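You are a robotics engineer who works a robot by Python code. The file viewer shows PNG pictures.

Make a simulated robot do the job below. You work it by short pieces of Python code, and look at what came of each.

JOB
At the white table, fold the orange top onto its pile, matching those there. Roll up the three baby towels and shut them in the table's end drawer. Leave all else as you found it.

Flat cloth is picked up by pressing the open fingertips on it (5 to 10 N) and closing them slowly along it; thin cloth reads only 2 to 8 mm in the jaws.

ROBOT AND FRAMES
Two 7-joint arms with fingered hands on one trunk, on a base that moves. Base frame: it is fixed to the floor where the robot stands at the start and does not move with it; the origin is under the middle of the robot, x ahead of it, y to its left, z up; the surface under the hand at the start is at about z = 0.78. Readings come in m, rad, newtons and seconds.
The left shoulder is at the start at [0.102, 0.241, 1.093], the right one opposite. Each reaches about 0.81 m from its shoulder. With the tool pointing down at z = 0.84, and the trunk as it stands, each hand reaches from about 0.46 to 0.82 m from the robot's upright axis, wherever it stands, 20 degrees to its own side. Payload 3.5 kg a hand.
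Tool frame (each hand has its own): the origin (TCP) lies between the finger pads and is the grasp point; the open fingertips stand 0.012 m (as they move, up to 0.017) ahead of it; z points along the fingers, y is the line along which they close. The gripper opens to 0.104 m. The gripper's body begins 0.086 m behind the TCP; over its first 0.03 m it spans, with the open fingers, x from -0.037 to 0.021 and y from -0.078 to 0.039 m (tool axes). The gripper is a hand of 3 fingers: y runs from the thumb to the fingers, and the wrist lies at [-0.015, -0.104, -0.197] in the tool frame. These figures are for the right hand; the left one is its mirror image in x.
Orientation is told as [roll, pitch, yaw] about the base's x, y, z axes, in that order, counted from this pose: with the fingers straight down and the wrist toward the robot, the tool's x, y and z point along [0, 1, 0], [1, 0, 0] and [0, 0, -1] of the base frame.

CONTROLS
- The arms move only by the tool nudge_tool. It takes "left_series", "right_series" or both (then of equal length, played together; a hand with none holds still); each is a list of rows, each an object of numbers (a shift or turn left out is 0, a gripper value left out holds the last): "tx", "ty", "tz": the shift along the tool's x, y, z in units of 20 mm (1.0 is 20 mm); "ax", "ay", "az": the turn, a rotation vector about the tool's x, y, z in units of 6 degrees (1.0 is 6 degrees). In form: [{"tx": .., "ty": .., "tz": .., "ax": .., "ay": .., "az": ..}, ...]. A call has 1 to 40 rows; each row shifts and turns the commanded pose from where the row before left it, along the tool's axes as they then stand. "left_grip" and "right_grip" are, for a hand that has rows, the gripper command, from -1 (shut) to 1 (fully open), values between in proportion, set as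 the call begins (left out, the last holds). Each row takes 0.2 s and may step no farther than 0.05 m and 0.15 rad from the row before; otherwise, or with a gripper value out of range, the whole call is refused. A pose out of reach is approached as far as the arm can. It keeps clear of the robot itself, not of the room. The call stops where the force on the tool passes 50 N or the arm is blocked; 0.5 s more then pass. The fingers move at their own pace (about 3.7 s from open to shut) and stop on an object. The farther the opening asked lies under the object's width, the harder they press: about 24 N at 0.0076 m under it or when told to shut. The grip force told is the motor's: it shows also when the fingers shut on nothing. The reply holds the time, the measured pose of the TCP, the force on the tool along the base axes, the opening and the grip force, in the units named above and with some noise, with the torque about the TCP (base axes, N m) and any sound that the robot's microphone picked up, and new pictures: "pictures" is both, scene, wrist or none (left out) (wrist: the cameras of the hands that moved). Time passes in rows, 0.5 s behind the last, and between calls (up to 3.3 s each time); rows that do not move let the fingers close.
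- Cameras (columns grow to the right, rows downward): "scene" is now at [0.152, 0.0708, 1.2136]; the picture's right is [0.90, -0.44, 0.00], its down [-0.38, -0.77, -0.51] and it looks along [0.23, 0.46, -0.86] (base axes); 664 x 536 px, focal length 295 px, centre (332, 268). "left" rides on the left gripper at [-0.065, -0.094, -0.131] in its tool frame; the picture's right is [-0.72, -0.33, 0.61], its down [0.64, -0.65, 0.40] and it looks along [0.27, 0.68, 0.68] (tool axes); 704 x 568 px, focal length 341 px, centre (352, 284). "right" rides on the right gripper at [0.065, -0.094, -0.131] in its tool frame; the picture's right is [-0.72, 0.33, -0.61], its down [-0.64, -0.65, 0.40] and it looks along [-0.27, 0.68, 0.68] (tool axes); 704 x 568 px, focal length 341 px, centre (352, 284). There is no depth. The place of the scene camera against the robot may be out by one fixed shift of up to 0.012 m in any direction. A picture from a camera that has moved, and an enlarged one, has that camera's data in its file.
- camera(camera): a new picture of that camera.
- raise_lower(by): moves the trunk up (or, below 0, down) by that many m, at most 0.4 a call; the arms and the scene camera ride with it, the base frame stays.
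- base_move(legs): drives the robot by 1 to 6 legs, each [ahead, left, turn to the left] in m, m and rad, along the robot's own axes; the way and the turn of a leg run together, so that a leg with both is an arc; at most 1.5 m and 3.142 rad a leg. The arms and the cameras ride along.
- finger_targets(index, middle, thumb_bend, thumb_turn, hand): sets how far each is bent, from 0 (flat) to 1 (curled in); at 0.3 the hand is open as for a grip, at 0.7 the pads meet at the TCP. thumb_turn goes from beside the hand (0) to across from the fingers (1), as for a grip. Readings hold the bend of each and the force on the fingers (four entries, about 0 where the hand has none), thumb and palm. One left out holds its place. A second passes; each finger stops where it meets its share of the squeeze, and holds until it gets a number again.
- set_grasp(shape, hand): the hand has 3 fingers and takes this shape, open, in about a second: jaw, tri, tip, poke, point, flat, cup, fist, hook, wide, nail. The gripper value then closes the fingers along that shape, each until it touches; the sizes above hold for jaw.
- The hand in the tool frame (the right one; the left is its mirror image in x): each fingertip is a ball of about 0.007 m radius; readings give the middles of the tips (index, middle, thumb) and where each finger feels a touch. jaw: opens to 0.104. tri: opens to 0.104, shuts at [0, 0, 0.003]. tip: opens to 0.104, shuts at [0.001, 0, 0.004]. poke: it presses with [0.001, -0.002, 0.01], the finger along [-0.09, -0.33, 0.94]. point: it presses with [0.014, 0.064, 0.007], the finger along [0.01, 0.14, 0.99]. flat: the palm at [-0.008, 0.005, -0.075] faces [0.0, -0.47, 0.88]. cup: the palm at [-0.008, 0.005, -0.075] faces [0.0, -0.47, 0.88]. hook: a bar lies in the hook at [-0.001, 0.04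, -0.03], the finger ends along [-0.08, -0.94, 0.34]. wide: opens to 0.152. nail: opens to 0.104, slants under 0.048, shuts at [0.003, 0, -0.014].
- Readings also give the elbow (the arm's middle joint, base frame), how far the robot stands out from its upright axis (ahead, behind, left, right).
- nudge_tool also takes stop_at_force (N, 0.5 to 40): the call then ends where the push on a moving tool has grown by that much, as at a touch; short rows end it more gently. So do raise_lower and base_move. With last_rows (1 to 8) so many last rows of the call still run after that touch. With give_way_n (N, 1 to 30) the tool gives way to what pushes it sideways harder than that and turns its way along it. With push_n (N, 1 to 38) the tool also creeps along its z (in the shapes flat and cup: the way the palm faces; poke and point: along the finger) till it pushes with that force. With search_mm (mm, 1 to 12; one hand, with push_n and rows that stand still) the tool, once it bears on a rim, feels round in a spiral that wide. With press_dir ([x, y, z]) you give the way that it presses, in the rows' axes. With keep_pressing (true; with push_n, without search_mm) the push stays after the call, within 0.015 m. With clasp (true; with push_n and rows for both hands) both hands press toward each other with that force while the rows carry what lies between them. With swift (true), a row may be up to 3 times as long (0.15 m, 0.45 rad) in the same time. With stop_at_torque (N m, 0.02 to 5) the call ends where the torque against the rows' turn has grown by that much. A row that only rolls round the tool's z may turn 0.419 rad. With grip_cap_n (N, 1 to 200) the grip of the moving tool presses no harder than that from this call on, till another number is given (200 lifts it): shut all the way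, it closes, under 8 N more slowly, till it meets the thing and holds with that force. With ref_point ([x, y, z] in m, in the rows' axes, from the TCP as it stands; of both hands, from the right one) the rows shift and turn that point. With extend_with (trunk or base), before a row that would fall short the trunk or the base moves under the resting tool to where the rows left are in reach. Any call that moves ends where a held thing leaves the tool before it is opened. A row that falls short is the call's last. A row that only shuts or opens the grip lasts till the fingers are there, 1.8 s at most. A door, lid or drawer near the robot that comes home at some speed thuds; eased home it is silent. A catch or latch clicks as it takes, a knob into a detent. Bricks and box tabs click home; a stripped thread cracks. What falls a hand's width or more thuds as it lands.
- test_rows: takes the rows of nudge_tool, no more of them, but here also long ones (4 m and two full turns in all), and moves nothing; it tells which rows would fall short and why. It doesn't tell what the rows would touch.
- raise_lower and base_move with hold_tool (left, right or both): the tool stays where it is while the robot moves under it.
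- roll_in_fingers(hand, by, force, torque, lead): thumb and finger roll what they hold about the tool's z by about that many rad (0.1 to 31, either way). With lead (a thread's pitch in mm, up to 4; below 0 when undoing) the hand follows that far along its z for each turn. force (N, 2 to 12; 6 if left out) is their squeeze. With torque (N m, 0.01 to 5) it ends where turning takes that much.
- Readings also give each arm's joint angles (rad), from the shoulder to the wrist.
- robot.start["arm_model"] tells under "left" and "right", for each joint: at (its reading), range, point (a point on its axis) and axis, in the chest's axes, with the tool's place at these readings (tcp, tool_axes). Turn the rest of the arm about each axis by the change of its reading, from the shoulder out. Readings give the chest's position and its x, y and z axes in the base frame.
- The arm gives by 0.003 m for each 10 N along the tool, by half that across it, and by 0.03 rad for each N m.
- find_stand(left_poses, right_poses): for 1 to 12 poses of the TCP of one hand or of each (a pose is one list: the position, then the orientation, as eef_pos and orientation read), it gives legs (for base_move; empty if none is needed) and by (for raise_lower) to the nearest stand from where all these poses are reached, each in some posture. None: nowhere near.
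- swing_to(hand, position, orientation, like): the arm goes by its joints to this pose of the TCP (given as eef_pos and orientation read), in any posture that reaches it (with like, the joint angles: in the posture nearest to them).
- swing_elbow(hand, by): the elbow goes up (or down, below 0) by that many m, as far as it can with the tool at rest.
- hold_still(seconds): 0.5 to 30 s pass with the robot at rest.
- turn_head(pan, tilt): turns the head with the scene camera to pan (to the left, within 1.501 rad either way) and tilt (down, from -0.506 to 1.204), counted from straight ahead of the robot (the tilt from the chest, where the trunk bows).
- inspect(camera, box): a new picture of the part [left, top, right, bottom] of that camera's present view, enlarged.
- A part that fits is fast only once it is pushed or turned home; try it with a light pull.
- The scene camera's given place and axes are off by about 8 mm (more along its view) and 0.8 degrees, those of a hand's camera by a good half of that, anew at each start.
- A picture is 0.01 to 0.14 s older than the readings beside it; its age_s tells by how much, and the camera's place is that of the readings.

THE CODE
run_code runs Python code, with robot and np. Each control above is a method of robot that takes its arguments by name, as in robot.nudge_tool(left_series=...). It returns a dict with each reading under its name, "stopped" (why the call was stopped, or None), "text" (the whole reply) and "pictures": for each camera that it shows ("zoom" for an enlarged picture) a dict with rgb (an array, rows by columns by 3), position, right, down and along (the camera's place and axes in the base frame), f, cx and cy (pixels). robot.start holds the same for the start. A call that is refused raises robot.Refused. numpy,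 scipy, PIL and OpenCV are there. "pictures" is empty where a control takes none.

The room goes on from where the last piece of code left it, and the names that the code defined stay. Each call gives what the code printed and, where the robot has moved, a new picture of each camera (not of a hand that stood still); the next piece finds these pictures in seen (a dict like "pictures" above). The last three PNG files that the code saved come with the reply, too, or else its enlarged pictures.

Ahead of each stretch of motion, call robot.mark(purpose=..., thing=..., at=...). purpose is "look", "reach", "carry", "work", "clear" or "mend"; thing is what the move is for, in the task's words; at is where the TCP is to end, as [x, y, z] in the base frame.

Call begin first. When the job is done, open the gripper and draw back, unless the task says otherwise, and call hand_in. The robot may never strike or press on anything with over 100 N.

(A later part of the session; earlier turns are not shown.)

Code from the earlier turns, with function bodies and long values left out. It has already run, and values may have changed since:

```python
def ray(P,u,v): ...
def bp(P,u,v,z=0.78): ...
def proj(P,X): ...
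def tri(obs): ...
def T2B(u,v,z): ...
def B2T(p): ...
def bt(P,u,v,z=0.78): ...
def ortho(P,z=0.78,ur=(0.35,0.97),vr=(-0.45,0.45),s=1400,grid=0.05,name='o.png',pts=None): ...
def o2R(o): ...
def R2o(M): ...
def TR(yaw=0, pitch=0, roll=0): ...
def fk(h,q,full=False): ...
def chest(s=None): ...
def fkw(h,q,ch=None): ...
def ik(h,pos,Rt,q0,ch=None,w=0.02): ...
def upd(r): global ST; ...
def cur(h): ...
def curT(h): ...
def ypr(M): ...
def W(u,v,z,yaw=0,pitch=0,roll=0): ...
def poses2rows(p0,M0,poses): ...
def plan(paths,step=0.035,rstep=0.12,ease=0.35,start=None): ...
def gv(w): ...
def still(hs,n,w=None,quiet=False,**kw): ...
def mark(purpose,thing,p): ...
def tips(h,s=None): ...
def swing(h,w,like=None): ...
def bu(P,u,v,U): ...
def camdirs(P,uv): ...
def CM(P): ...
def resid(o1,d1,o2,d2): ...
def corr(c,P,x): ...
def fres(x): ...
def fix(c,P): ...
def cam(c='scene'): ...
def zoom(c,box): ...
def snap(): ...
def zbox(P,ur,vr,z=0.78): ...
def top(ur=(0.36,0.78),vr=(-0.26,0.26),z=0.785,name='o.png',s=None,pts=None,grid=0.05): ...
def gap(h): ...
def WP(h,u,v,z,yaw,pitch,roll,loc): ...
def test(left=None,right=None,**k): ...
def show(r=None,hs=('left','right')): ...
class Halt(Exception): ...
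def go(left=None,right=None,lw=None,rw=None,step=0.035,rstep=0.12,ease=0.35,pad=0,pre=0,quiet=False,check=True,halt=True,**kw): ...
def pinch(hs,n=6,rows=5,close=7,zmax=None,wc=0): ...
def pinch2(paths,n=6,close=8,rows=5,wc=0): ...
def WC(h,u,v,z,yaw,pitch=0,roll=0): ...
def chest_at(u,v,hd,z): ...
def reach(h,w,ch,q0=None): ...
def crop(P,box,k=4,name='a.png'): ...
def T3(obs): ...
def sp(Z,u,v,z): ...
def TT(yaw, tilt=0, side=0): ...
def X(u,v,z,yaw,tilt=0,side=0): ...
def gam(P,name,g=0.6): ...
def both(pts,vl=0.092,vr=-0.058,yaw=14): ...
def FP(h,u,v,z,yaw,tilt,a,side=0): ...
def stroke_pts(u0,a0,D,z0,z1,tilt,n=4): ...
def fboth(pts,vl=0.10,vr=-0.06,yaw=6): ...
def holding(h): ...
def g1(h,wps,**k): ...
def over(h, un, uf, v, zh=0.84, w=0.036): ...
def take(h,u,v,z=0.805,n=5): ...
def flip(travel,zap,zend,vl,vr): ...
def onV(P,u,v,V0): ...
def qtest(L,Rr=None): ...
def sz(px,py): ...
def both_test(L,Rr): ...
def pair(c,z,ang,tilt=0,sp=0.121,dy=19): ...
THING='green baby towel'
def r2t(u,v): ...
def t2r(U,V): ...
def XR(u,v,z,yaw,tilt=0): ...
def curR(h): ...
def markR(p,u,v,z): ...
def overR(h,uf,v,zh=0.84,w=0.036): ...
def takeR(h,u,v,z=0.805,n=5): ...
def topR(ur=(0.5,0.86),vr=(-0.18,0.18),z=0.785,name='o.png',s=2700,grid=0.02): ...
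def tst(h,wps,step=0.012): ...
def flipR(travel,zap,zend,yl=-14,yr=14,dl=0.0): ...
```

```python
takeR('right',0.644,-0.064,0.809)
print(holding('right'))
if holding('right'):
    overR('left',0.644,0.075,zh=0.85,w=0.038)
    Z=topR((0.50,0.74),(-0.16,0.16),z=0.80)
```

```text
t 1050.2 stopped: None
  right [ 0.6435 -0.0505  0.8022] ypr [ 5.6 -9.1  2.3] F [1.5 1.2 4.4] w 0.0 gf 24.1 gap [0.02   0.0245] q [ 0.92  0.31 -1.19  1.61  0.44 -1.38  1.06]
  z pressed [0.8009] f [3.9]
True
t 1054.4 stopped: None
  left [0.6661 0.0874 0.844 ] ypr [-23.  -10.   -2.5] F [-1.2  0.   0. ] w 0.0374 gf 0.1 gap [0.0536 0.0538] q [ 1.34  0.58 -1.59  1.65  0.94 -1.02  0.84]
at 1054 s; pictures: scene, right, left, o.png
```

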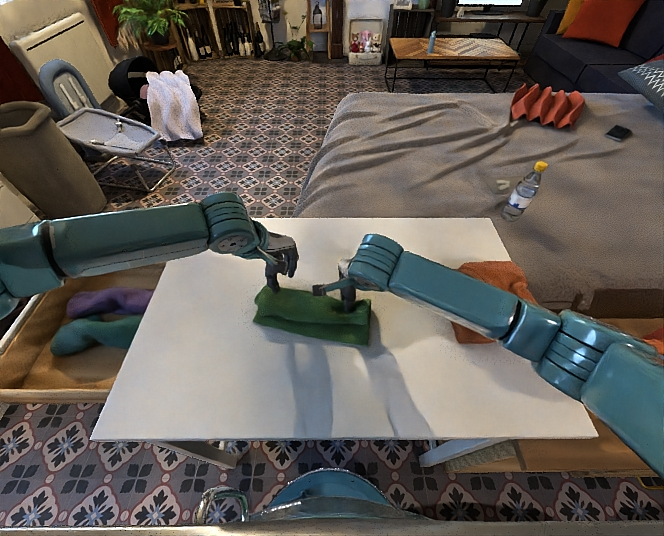

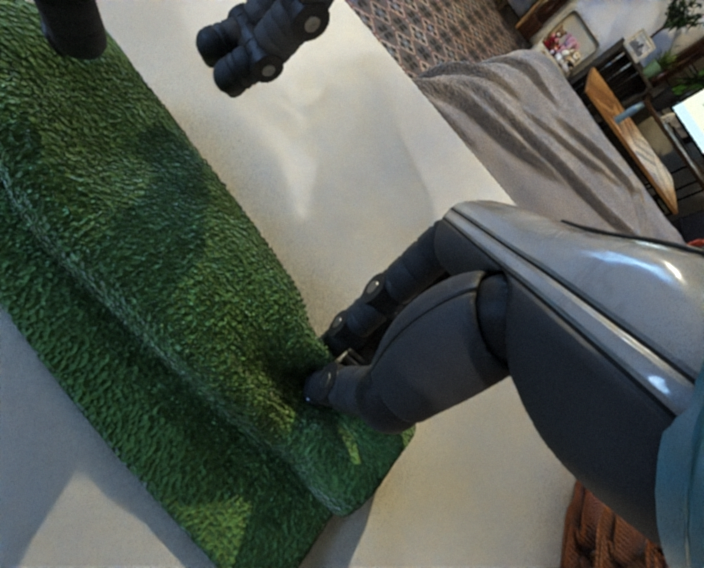

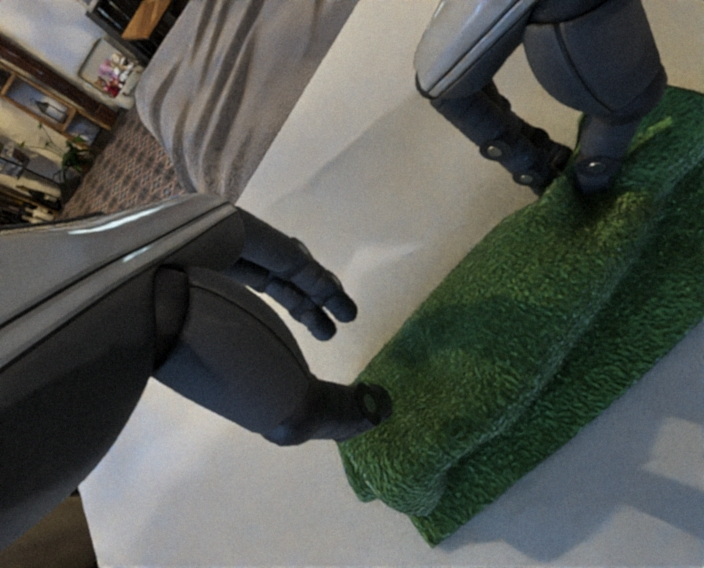

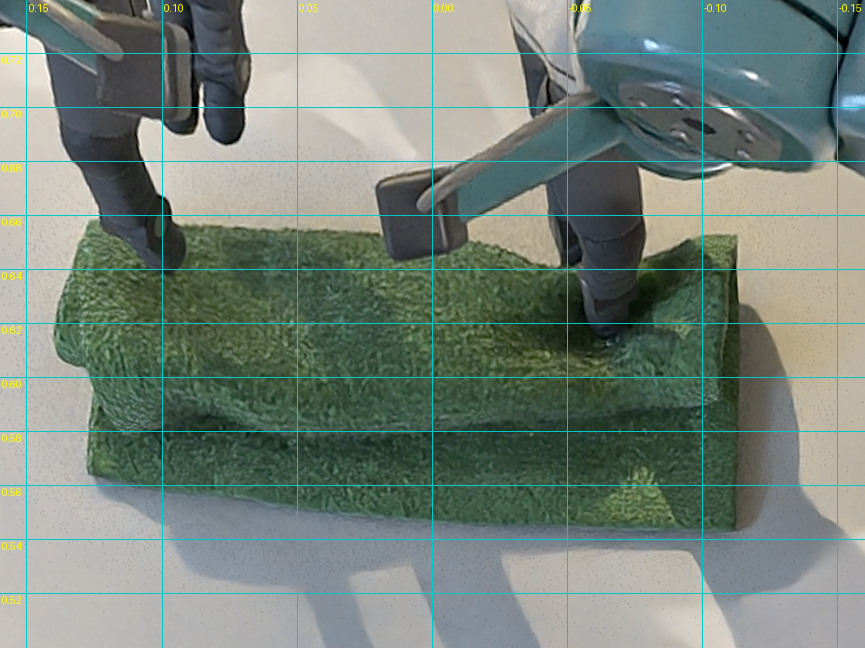

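```python
takeR('left',0.646,0.075,0.809)
print(holding('left'),holding('right'),curR('left'),curR('right'))
if holding('left') and holding('right'):
    u1=flipR(0.092,0.842,0.817,-14,14,dl=0.002);print(u1)
    Z=topR((0.46,0.70),(-0.16,0.16),z=0.80)
```

```text
t 1061.8 stopped: None
  left [0.6648 0.0868 0.7982] ypr [-22.5  -9.4  -2.3] F [ 1.2 -0.   5.3] w 0.0 gf 24.2 gap [0.0186 0.0222] q [ 1.27  0.55 -1.63  1.58  0.85 -0.93  0.87]
  z pressed [0.7982] f [3.2]
True True [0.64282594 0.07434273 0.7982    ] [ 0.64174595 -0.06455494  0.8023    ]
t 1064.8 stopped: None
  left [0.573  0.1009 0.8148] ypr [-26.4  38.4  11.5] F [-1.  -1.4  0.8] w 0.0 gf 23.5 gap [0.0187 0.0208] q [ 0.67  0.8  -1.62  2.05 -0.92 -1.1   1.63]
  right [ 0.549  -0.0373  0.8147] ypr [  9.7  38.5 -11.4] F [ 1.3  1.4 -0.3] w 0.0 gf 23.8 gap [0.0183 0.0213] q [ 0.63  0.33 -1.68  1.88 -0.86 -1.63  1.5 ]
0.5502859474263812
at 1065 s; pictures: scene, right, left, o.png
```

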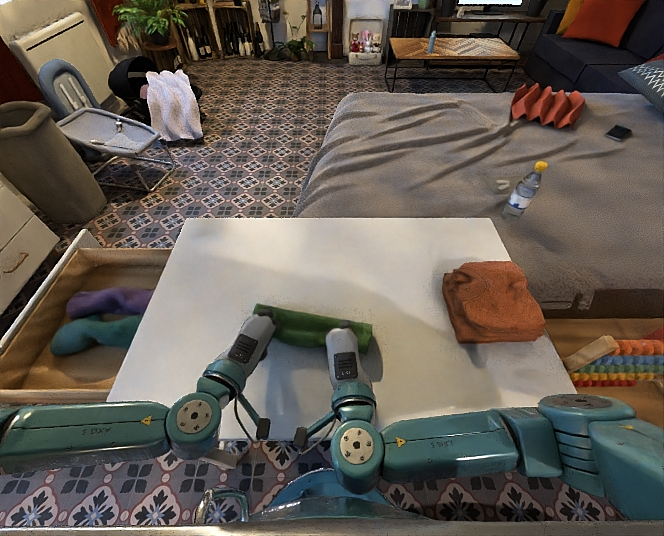

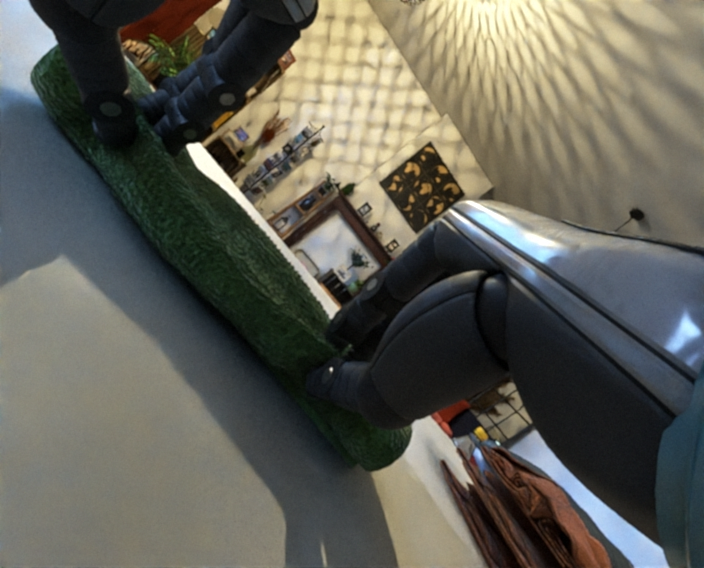

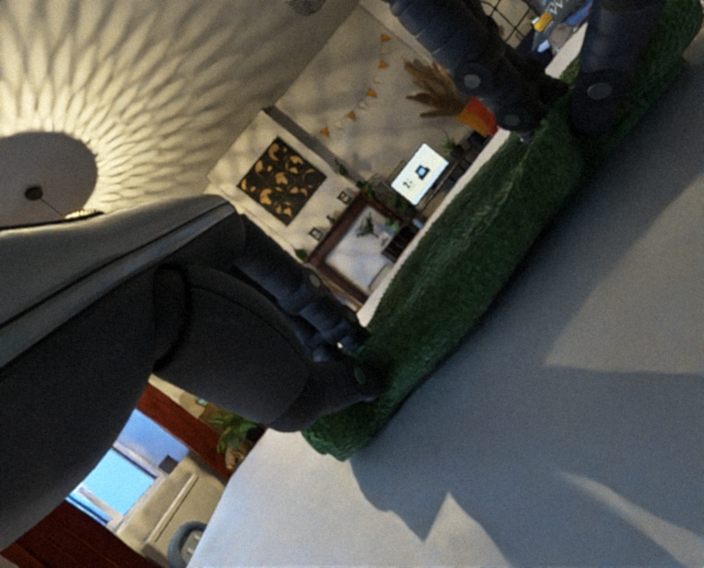

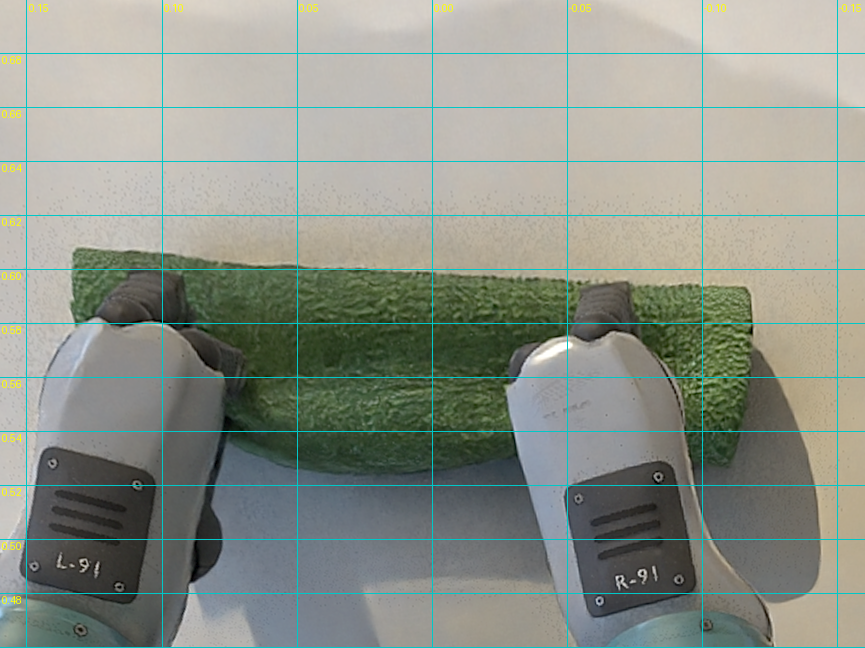

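```python
markR('clear',0.563,0.008,0.86)
still(['left','right'],4,w=0.038,quiet=True)
L=[XR(0.541,0.075,0.839,-14,33),XR(0.548,0.055,0.868,-10,17),XR(0.563,0.008,0.866,-3,0)]
Rr=[XR(0.537,-0.065,0.839,14,33),X(0.55,-0.10,0.90,18,20),X(0.575,-0.20,0.95,28,8)]
out=plan({'left':L,'right':Rr},0.022,0.12,0.35);n=len(out['left'][0]);print(n)
print(robot.test_rows(left_series=out['left'][0],right_series=out['right'][0])['text'][:200])
k=max(2,n//4)
r=upd(robot.nudge_tool(left_series=out['left'][0][:k],right_series=out['right'][0][:k])) if False else None
go(L,Rr,lw=0.08,step=0.022,halt=False)
Z=topR((0.46,0.70),(-0.16,0.16),z=0.80)
```

```text
12
every row is in reach
left fingertips at the last pose, as now bent (base frame): [[0.538, 0.269, 0.862], [0.534, 0.286, 0.862], [0.485, 0.263, 0.863]]
right fingertips at the last pose, as now bent (
t 1069.5 stopped: None
  left [0.5763 0.0332 0.8662] ypr [-11.8  -0.1   0. ] F [-0.1  0.4 -0.3] w 0.0775 gf 0.1 gap [0.0957 0.0959] q [ 1.03  0.49 -1.39  2.1   0.37 -1.53  1.27]
  right [ 0.5751 -0.1997  0.9497] ypr [28.   6.9 -3.8] F [ 1.1  0.9 -1.5] w 0.0384 gf 0.0 gap [0.0533 0.0556] q [ 1.06  1.12 -1.18  2.42  0.65 -1.13  0.84]
at 1069 s; pictures: scene, right, left, o.png
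```

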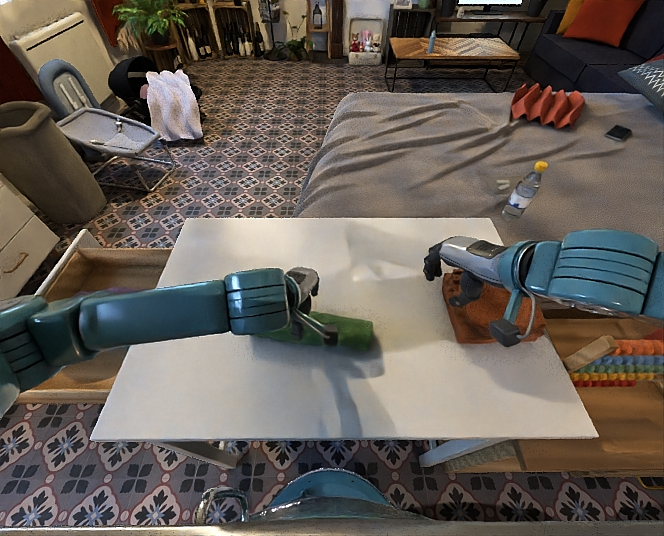

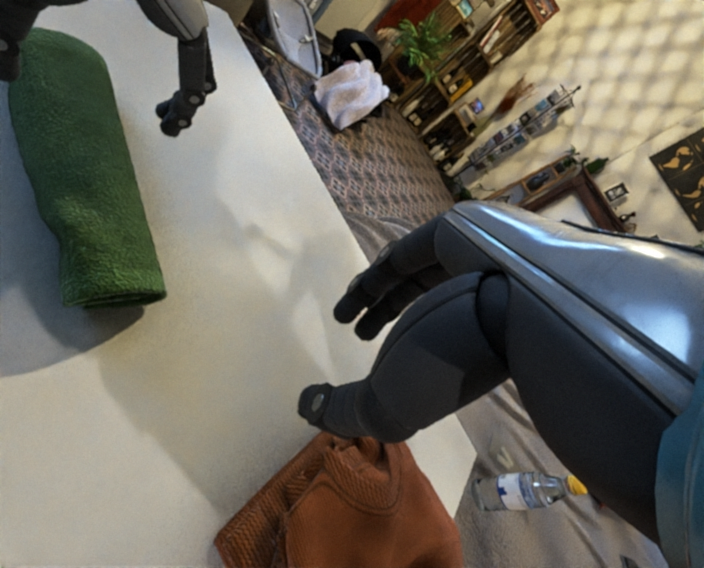

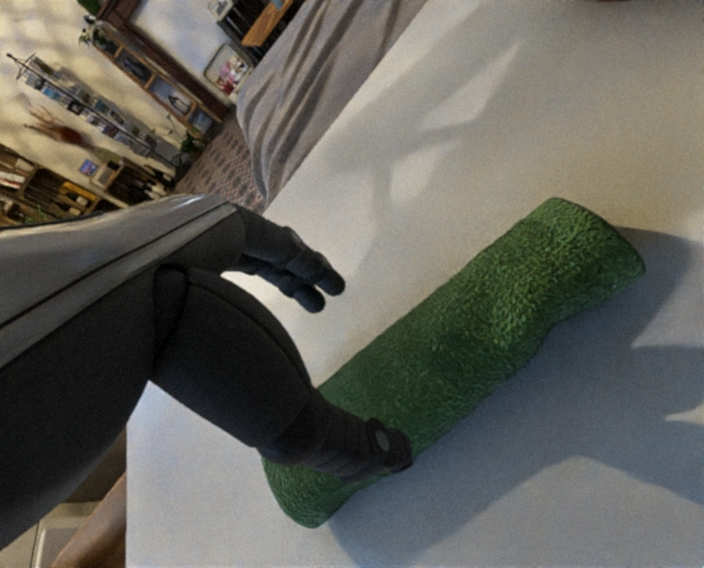

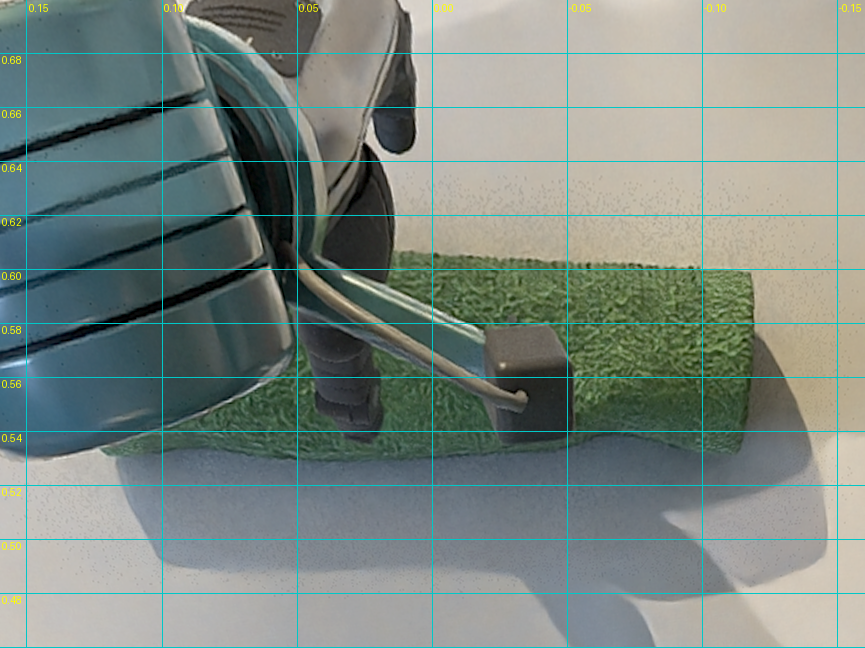

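```python
markR('reach',0.567,0.007,0.806)
g1('left',[XR(0.567,0.007,0.83,-2,0),XR(0.567,0.007,0.806,-2,0)],step=0.015,quiet=True)
still(['left'],14,w=0)
mark('carry',THING,(0.548,0.528,0.706))
g1('left',[XR(0.567,0.009,0.85,-2,0),X(0.575,0.09,0.895,-4,0),X(0.565,0.18,0.90,0,0)],step=0.025)
print(gap('left'))
```

```text
t 1077.1 stopped: None
  left [0.5798 0.0313 0.8066] ypr [-10.4  -0.2   0.1] F [0.4 0.5 1.8] w 0.0003 gf 23.4 gap [0.0237 0.0256] q [ 0.94  0.47 -1.46  1.96  0.25 -1.4   1.3 ]
t 1079.5 stopped: None
  left [0.5647 0.1803 0.8986] ypr [ 0.1  0.1 -0.5] F [ 0.8 -0.2 -0.9] w 0.0 gf 23.9 gap [0.024  0.0245] q [ 0.97  0.97 -1.24  2.37  0.47 -1.48  1.33]
[0.024  0.0245]
at 1080 s; pictures: scene, left
```

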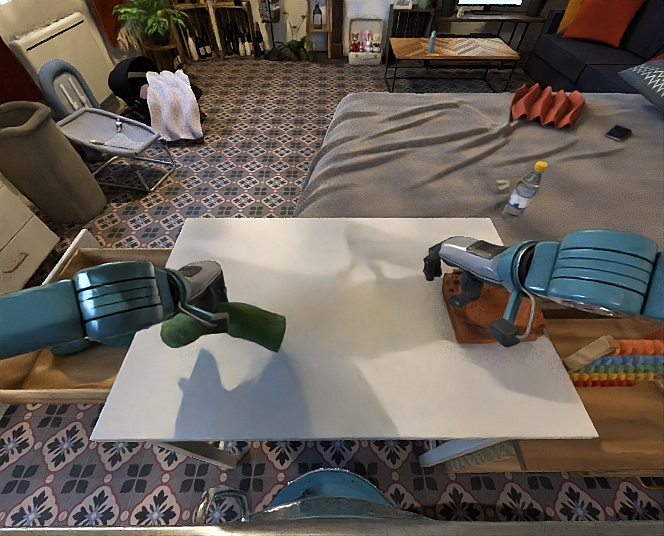

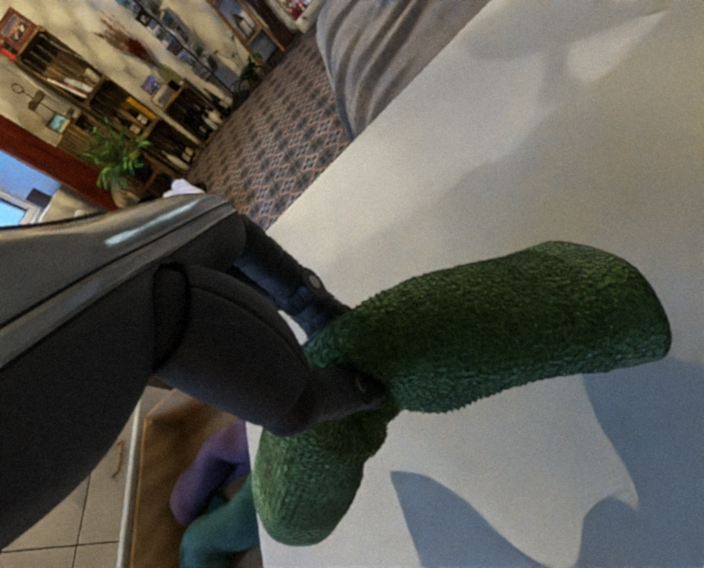

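```python
r=upd(robot.base_move(legs=[[0,0.21,0]]));show(r,('left','right'))
print([l for l in r['text'].split('\n') if 'base' in l.lower()][:3])
Z=top((0.44,0.88),(0.30,0.74),z=0.70)
gam(Z,'a.png',0.6)
```

```text
t 1082.4 stopped: None
  left [0.5665 0.3853 0.8987] ypr [-0.2  0.1 -0.4] F [ 0.3 -0.1 -1.3] w 0.0 gf 23.5 gap [0.0236 0.0245] q [ 0.97  0.97 -1.24  2.37  0.47 -1.48  1.33]
  right [0.5745 0.0059 0.9495] ypr [27.6  7.  -3.8] F [ 1.   0.8 -1.4] w 0.0384 gf 0.2 gap [0.0533 0.0556] q [ 1.06  1.12 -1.18  2.42  0.65 -1.13  0.84]
[]
at 1083 s; pictures: scene, right, left, o.png, a.png
```

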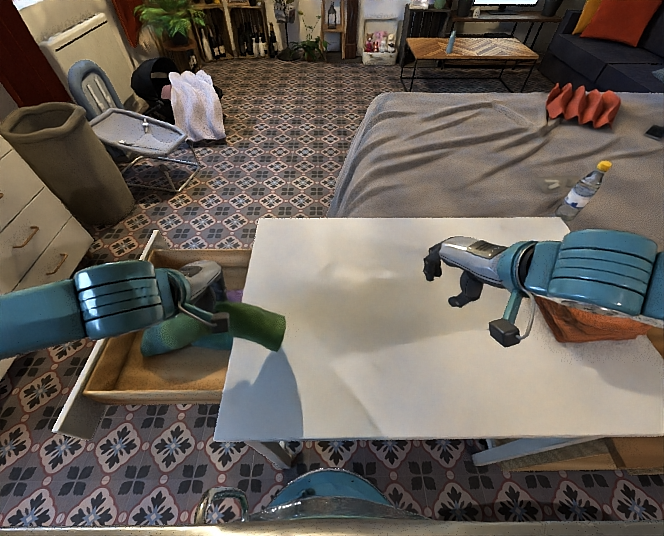

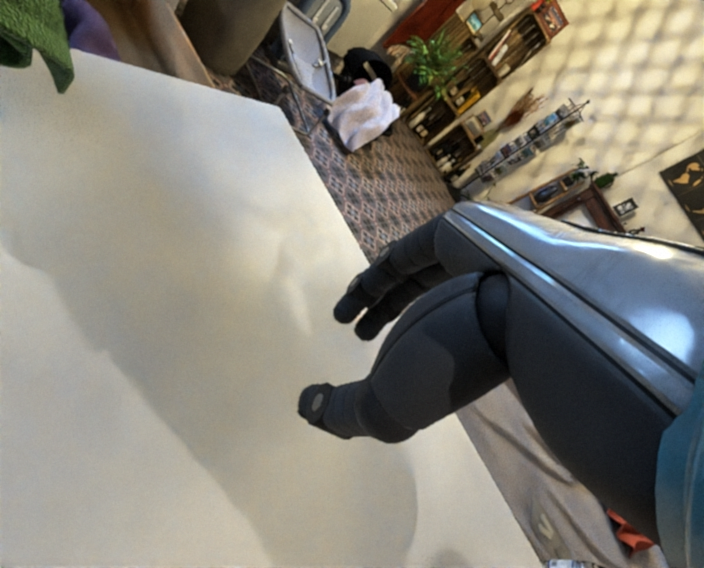

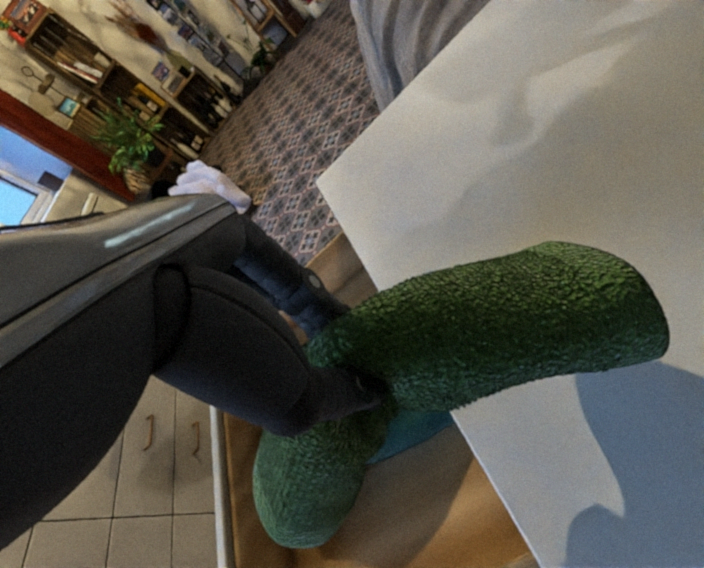

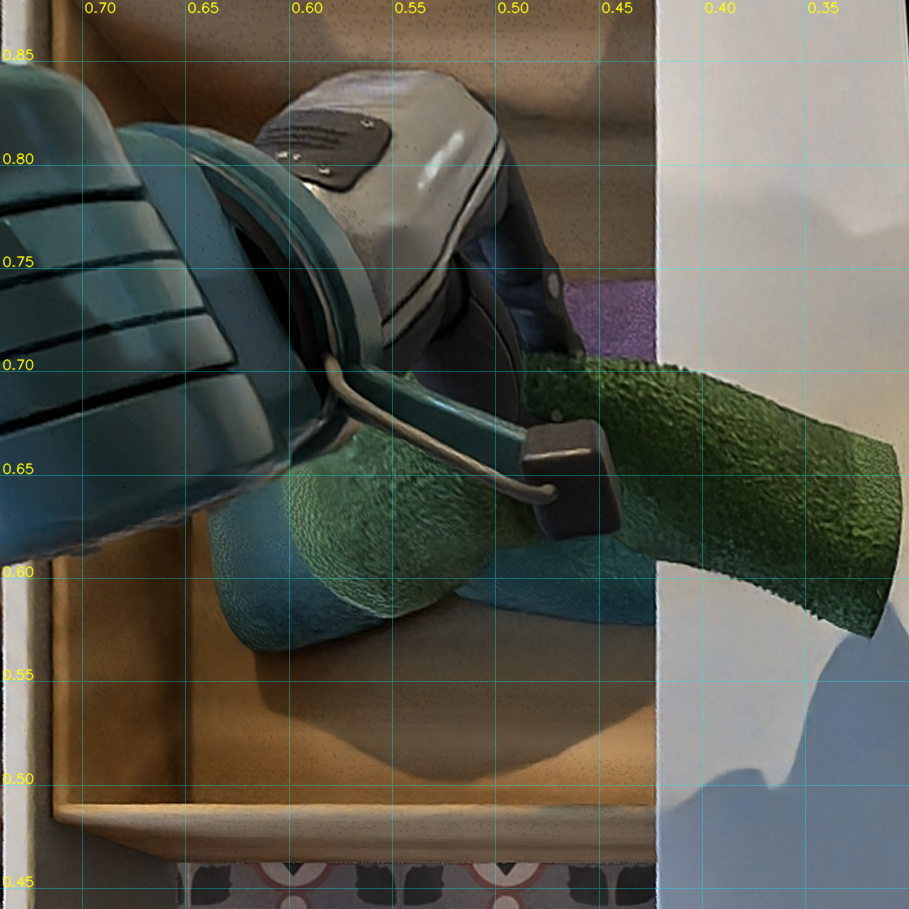

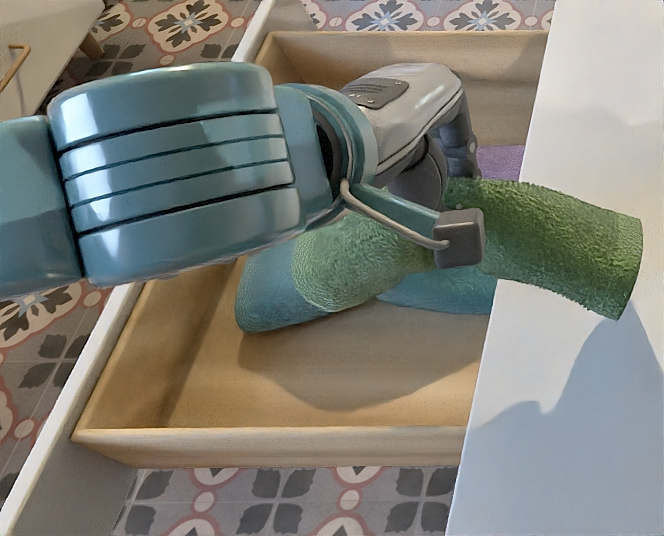

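```python
PL=cam('left');PR=cam('right')
print('right end near');T3([(PL,667,355),(Z,620,318)])
print('right end far');T3([(PL,560,243),(Z,640,218)])
print('left end near');T3([(PL,308,545),(Z,335,311)])
B=zoom('right',[0,0,160,129]);gam(B,'b.png',0.6)
print(curT('left'))
for U in (0.555,0.565,0.575):
    print(U,tst('left',[X(U,0.47,0.895,0,0),X(U,0.528,0.86,0,0),X(U,0.528,0.70,0,0)],0.025))
```

```text
right end near
[0.5061 0.2885 0.858 ] [array([-0.7, -2.4]), array([-0.8,  1.3])]
right end far
[0.5703 0.2808 0.8625] [array([-5.1, -5. ]), array([-0. ,  5.2])]
left end near
[0.5081 0.4556 0.8797] [array([7.3, 6.3]), array([-2.3, -6.7])]
[0.56652905 0.3853175  0.8987    ]
0.555 every row is in reach
0.565 every row is in reach
0.575 every row is in reach
at 1083 s; pictures: scene, b.png
```

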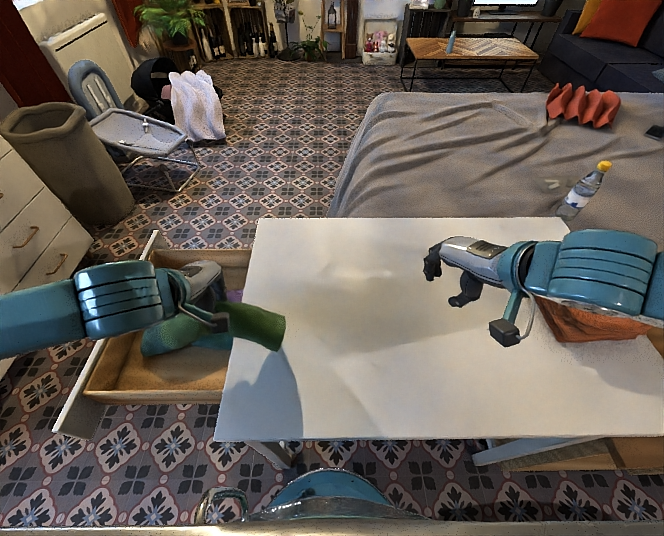

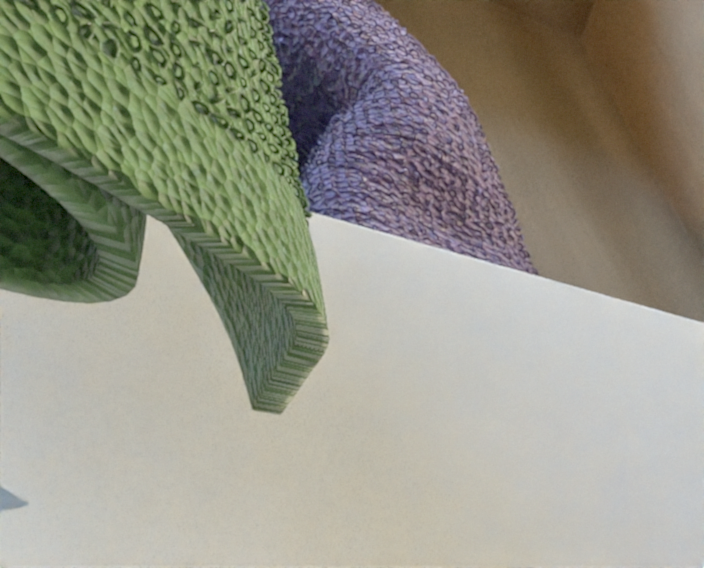

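```python
mark('carry',THING,(0.558,0.529,0.706))
g1('left',[X(0.557,0.475,0.895,0,0),X(0.548,0.527,0.86,0,0),X(0.546,0.530,0.775,0,0)],step=0.022,quiet=True)
r=g1('left',[X(0.549,0.530,0.74,0,0),X(0.557,0.529,0.706,0,0)],step=0.008,stop_at_force=5)
Z=top((0.44,0.88),(0.30,0.74),z=0.70)
```

```text
t 1089.3 stopped: None
  left [0.5569 0.5294 0.7071] ypr [0.3 0.1 0.1] F [-0.2  0.3  0.4] w 0.0 gf 23.7 gap [0.0237 0.0246] q [ 0.61  1.14 -1.34  1.83  0.06 -0.69  1.44]
at 1089 s; pictures: scene, left, o.png
```

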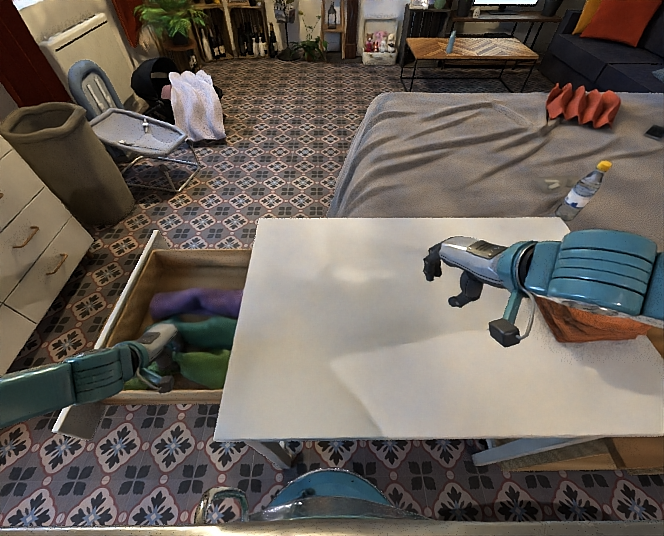

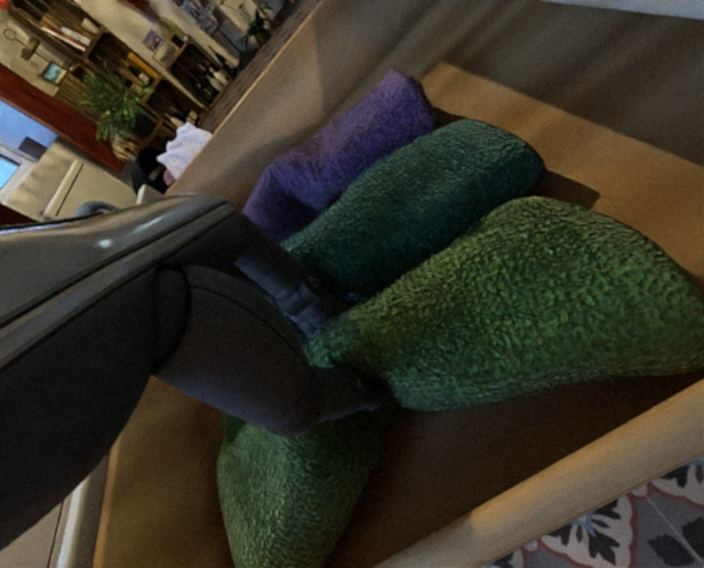

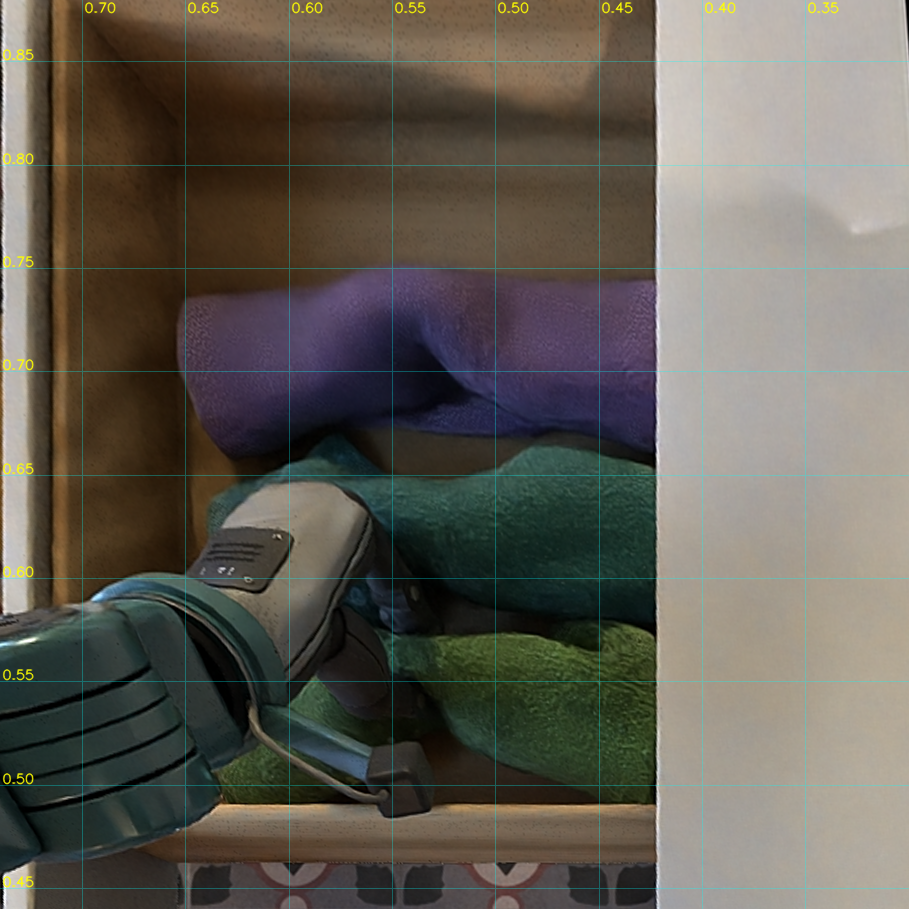

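```python
mark('clear',THING,(0.56,0.60,0.87))
g1('left',[X(0.549,0.529,0.708,0,0)],lw=0.062,step=0.002,pad=4,halt=False)
g1('left',[X(0.548,0.529,0.75,0,0),X(0.552,0.535,0.81,0,0),X(0.575,0.62,0.875,8,0)],step=0.02,halt=False)
Z=top((0.44,0.88),(0.30,0.74),z=0.70)
```

```text
t 1091.2 stopped: None
  left [0.5489 0.5286 0.7074] ypr [-0.  -0.2 -0. ] F [ 0.3  0.1 -0.2] w 0.0612 gf 0.1 gap [0.0775 0.0785] q [ 0.59  1.15 -1.34  1.85  0.05 -0.7   1.44]
t 1094.2 stopped: None
  left [0.5757 0.6206 0.8751] ypr [ 7.9 -0.2 -0.1] F [ 0.2 -0.1 -0.2] w 0.0612 gf 0.0 gap [0.0775 0.0785] q [ 0.81  1.56 -1.17  2.08  0.69 -0.74  1.1 ]
at 1094 s; pictures: scene, left, o.png
```

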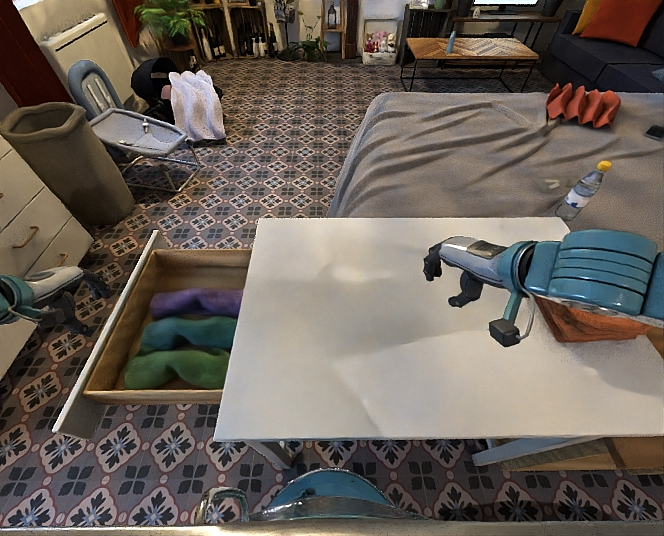

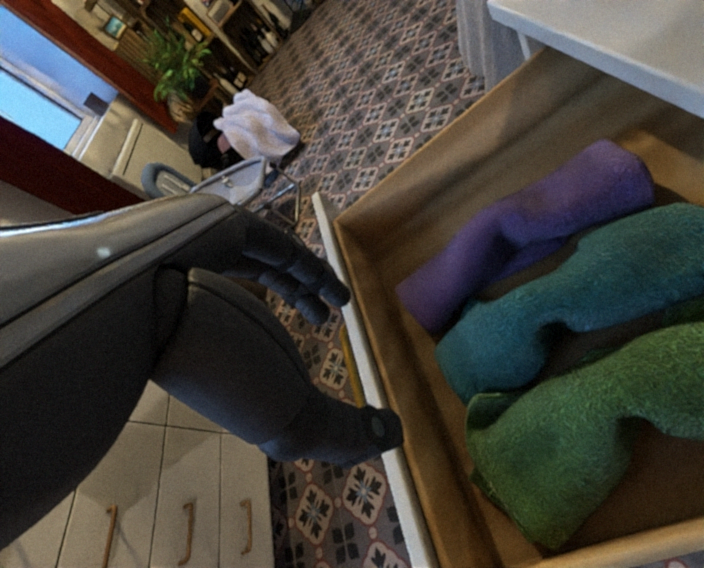

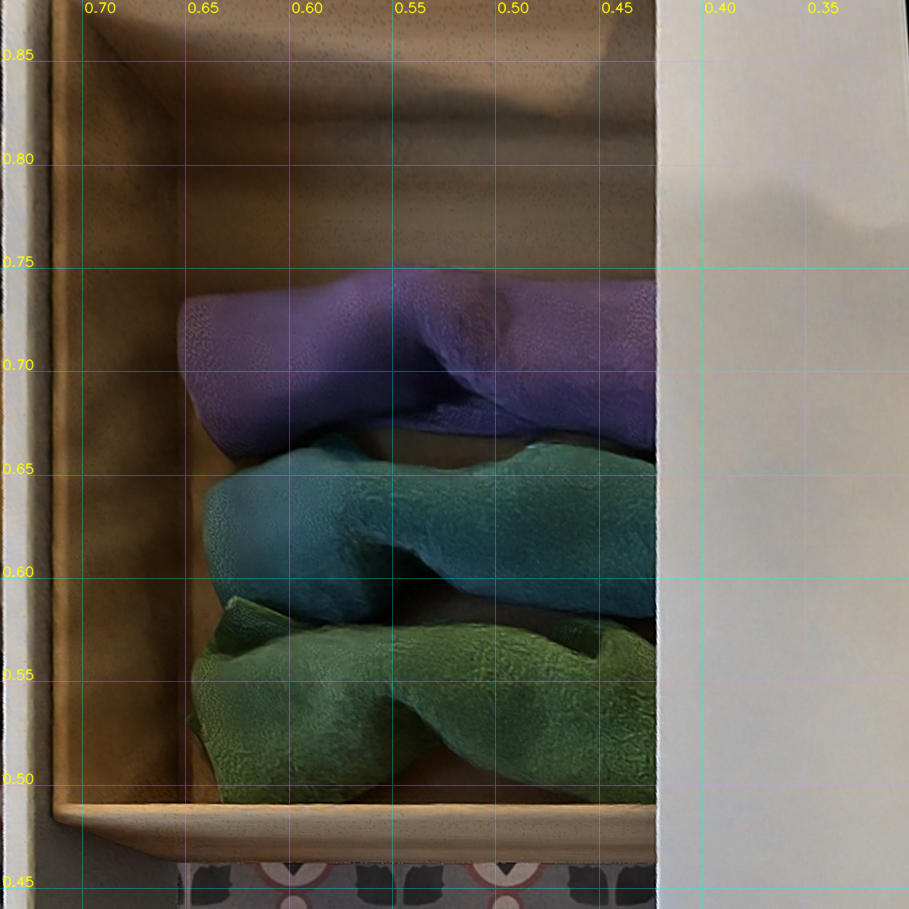

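```python
A=zoom('left',[380,270,704,560]);gam(A,'a.png',0.5)
P=cam('scene');C=zoom('scene',[110,280,250,400]);gam(C,'c.png',0.5)
B=zoom('left',[440,370,600,560]);gam(B,'b.png',0.45)
```

```text
at 1094 s; pictures: a.png, c.png, b.png
```

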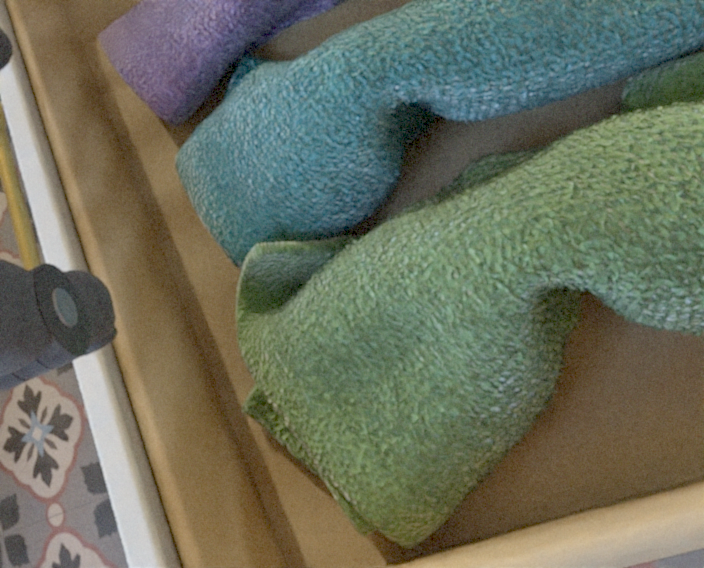

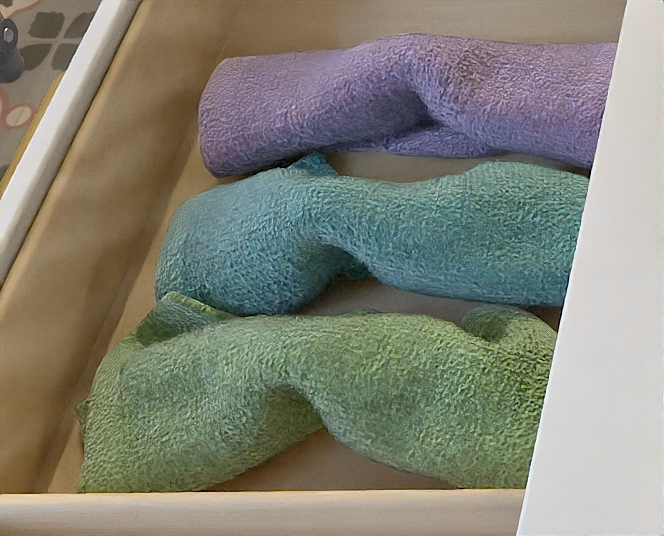

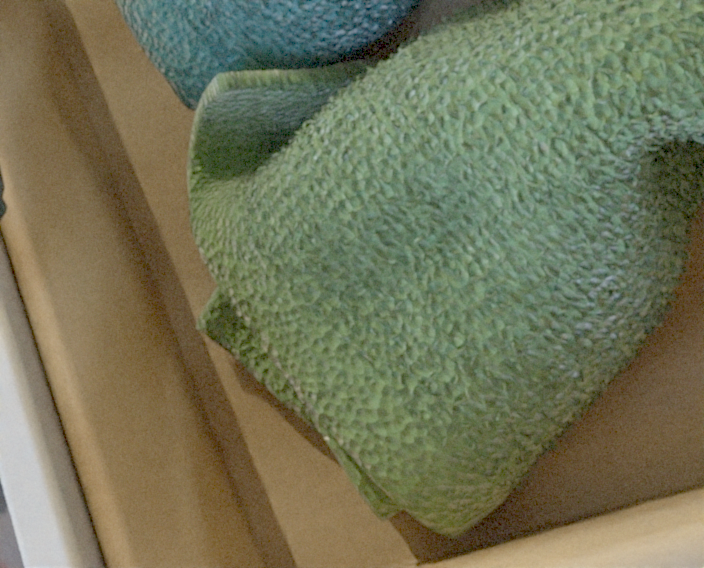

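```python
mark('mend',THING,(0.551,0.530,0.704))
g1('left',[X(0.553,0.545,0.82,2,3),X(0.546,0.531,0.76,0,6),X(0.551,0.530,0.704,0,6)],lw=0.056,step=0.018,stop_at_force=6)
still(['left'],10,w=0,grip_cap_n=9)
print(gap('left'))
mark('mend',THING,(0.548,0.530,0.775))
g1('left',[X(0.550,0.530,0.74,0,2),X(0.548,0.530,0.772,0,-14),X(0.546,0.530,0.778,0,-32)],step=0.012)
print(gap('left'))
P=cam('scene');C=zoom('scene',[110,280,250,400]);gam(C,'c.png',0.5)
PL=cam('left');gam(PL,'a.png',0.55)
```

```text
t 1103.2 stopped: None
  left [0.5508 0.529  0.7043] ypr [-0.1  6.2  0.1] F [-0.5  0.9  0.7] w 0.0554 gf 0.0 gap [0.0692 0.0707] q [ 0.52  1.15 -1.34  1.84 -0.23 -0.69  1.66]
t 1107.7 stopped: None
  left [0.5509 0.53   0.7043] ypr [-0.   6.2  0.1] F [-0.1  0.7  0.4] w 0.0007 gf 9.1 gap [0.026  0.0269] q [ 0.52  1.15 -1.34  1.84 -0.23 -0.69  1.66]
[0.026  0.0269]
t 1110.8 stopped: None
  left [0.546  0.5298 0.778 ] ypr [ -0.1 -32.2  -0.3] F [-0.1  0.8 -0.1] w 0.0003 gf 9.0 gap [0.0262 0.0279] q [ 1.04  1.09 -1.43  1.73  1.14 -1.13  0.72]
[0.0262 0.0279]
at 1112 s; pictures: scene, left, c.png, a.png
```

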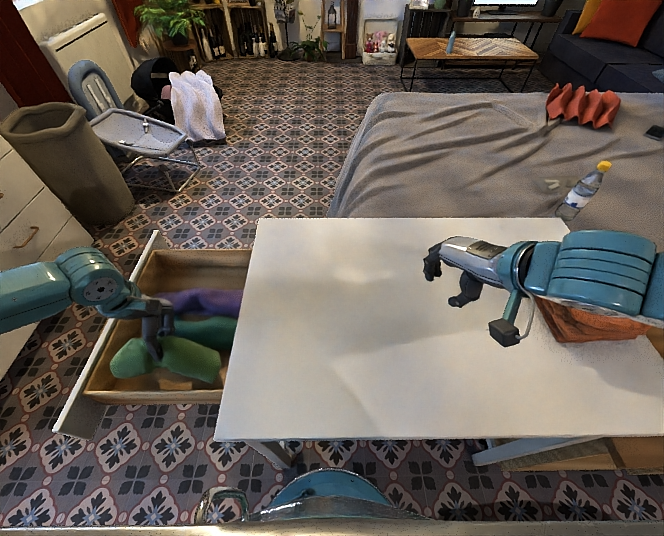

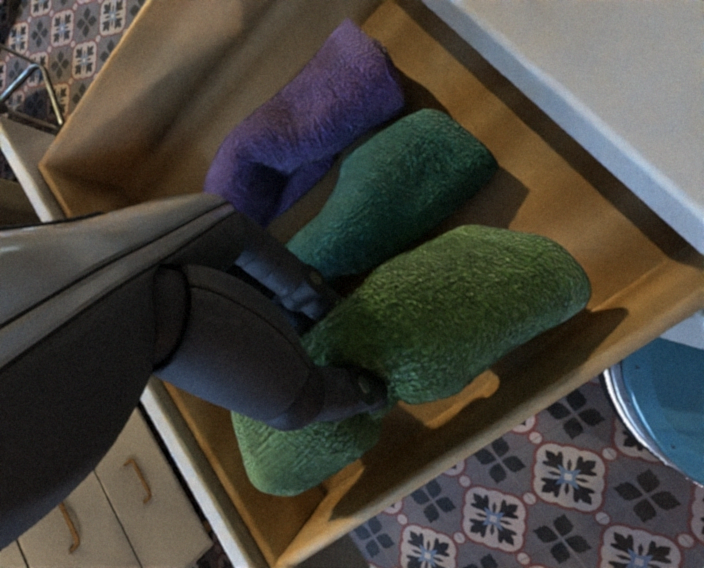

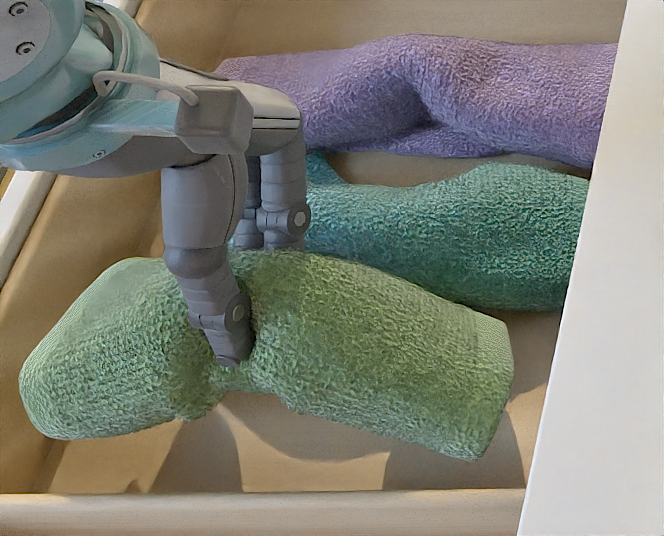

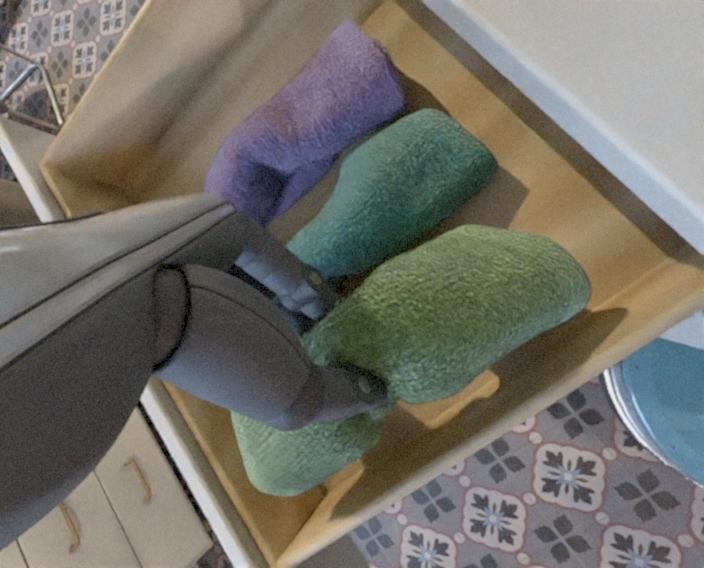

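```python
p=T3([(PL,586,303),(C,478,458)])
u0=0.546-min(0.012,max(-0.006,p[0]-0.482));print(u0)
mark('mend',THING,(0.553,0.530,0.705))
g1('left',[X(u0,0.530,0.755,0,-32),X((u0+0.562)/2,0.530,0.732,0,-32),X(0.562,0.530,0.714,0,-30),X(0.556,0.530,0.705,0,-10)],step=0.008,stop_at_force=5)
P=cam('scene');C=zoom('scene',[110,280,250,400]);gam(C,'c.png',0.5)
PL=cam('left');gam(PL,'a.png',0.55)
```

```text
[0.4948 0.4338 0.7358] [array([-0.1,  2.6]), array([ 2.6, -2.2])]
0.534
t 1116.1 stopped: None
  left [0.5562 0.5303 0.7051] ypr [ -0.  -10.    0.2] F [-0.2 -0.2  0.2] w 0.0 gf 9.2 gap [0.0254 0.0281] q [ 0.77  1.11 -1.43  1.77  0.45 -0.73  1.16]
at 1116 s; pictures: scene, left, c.png, a.png
```

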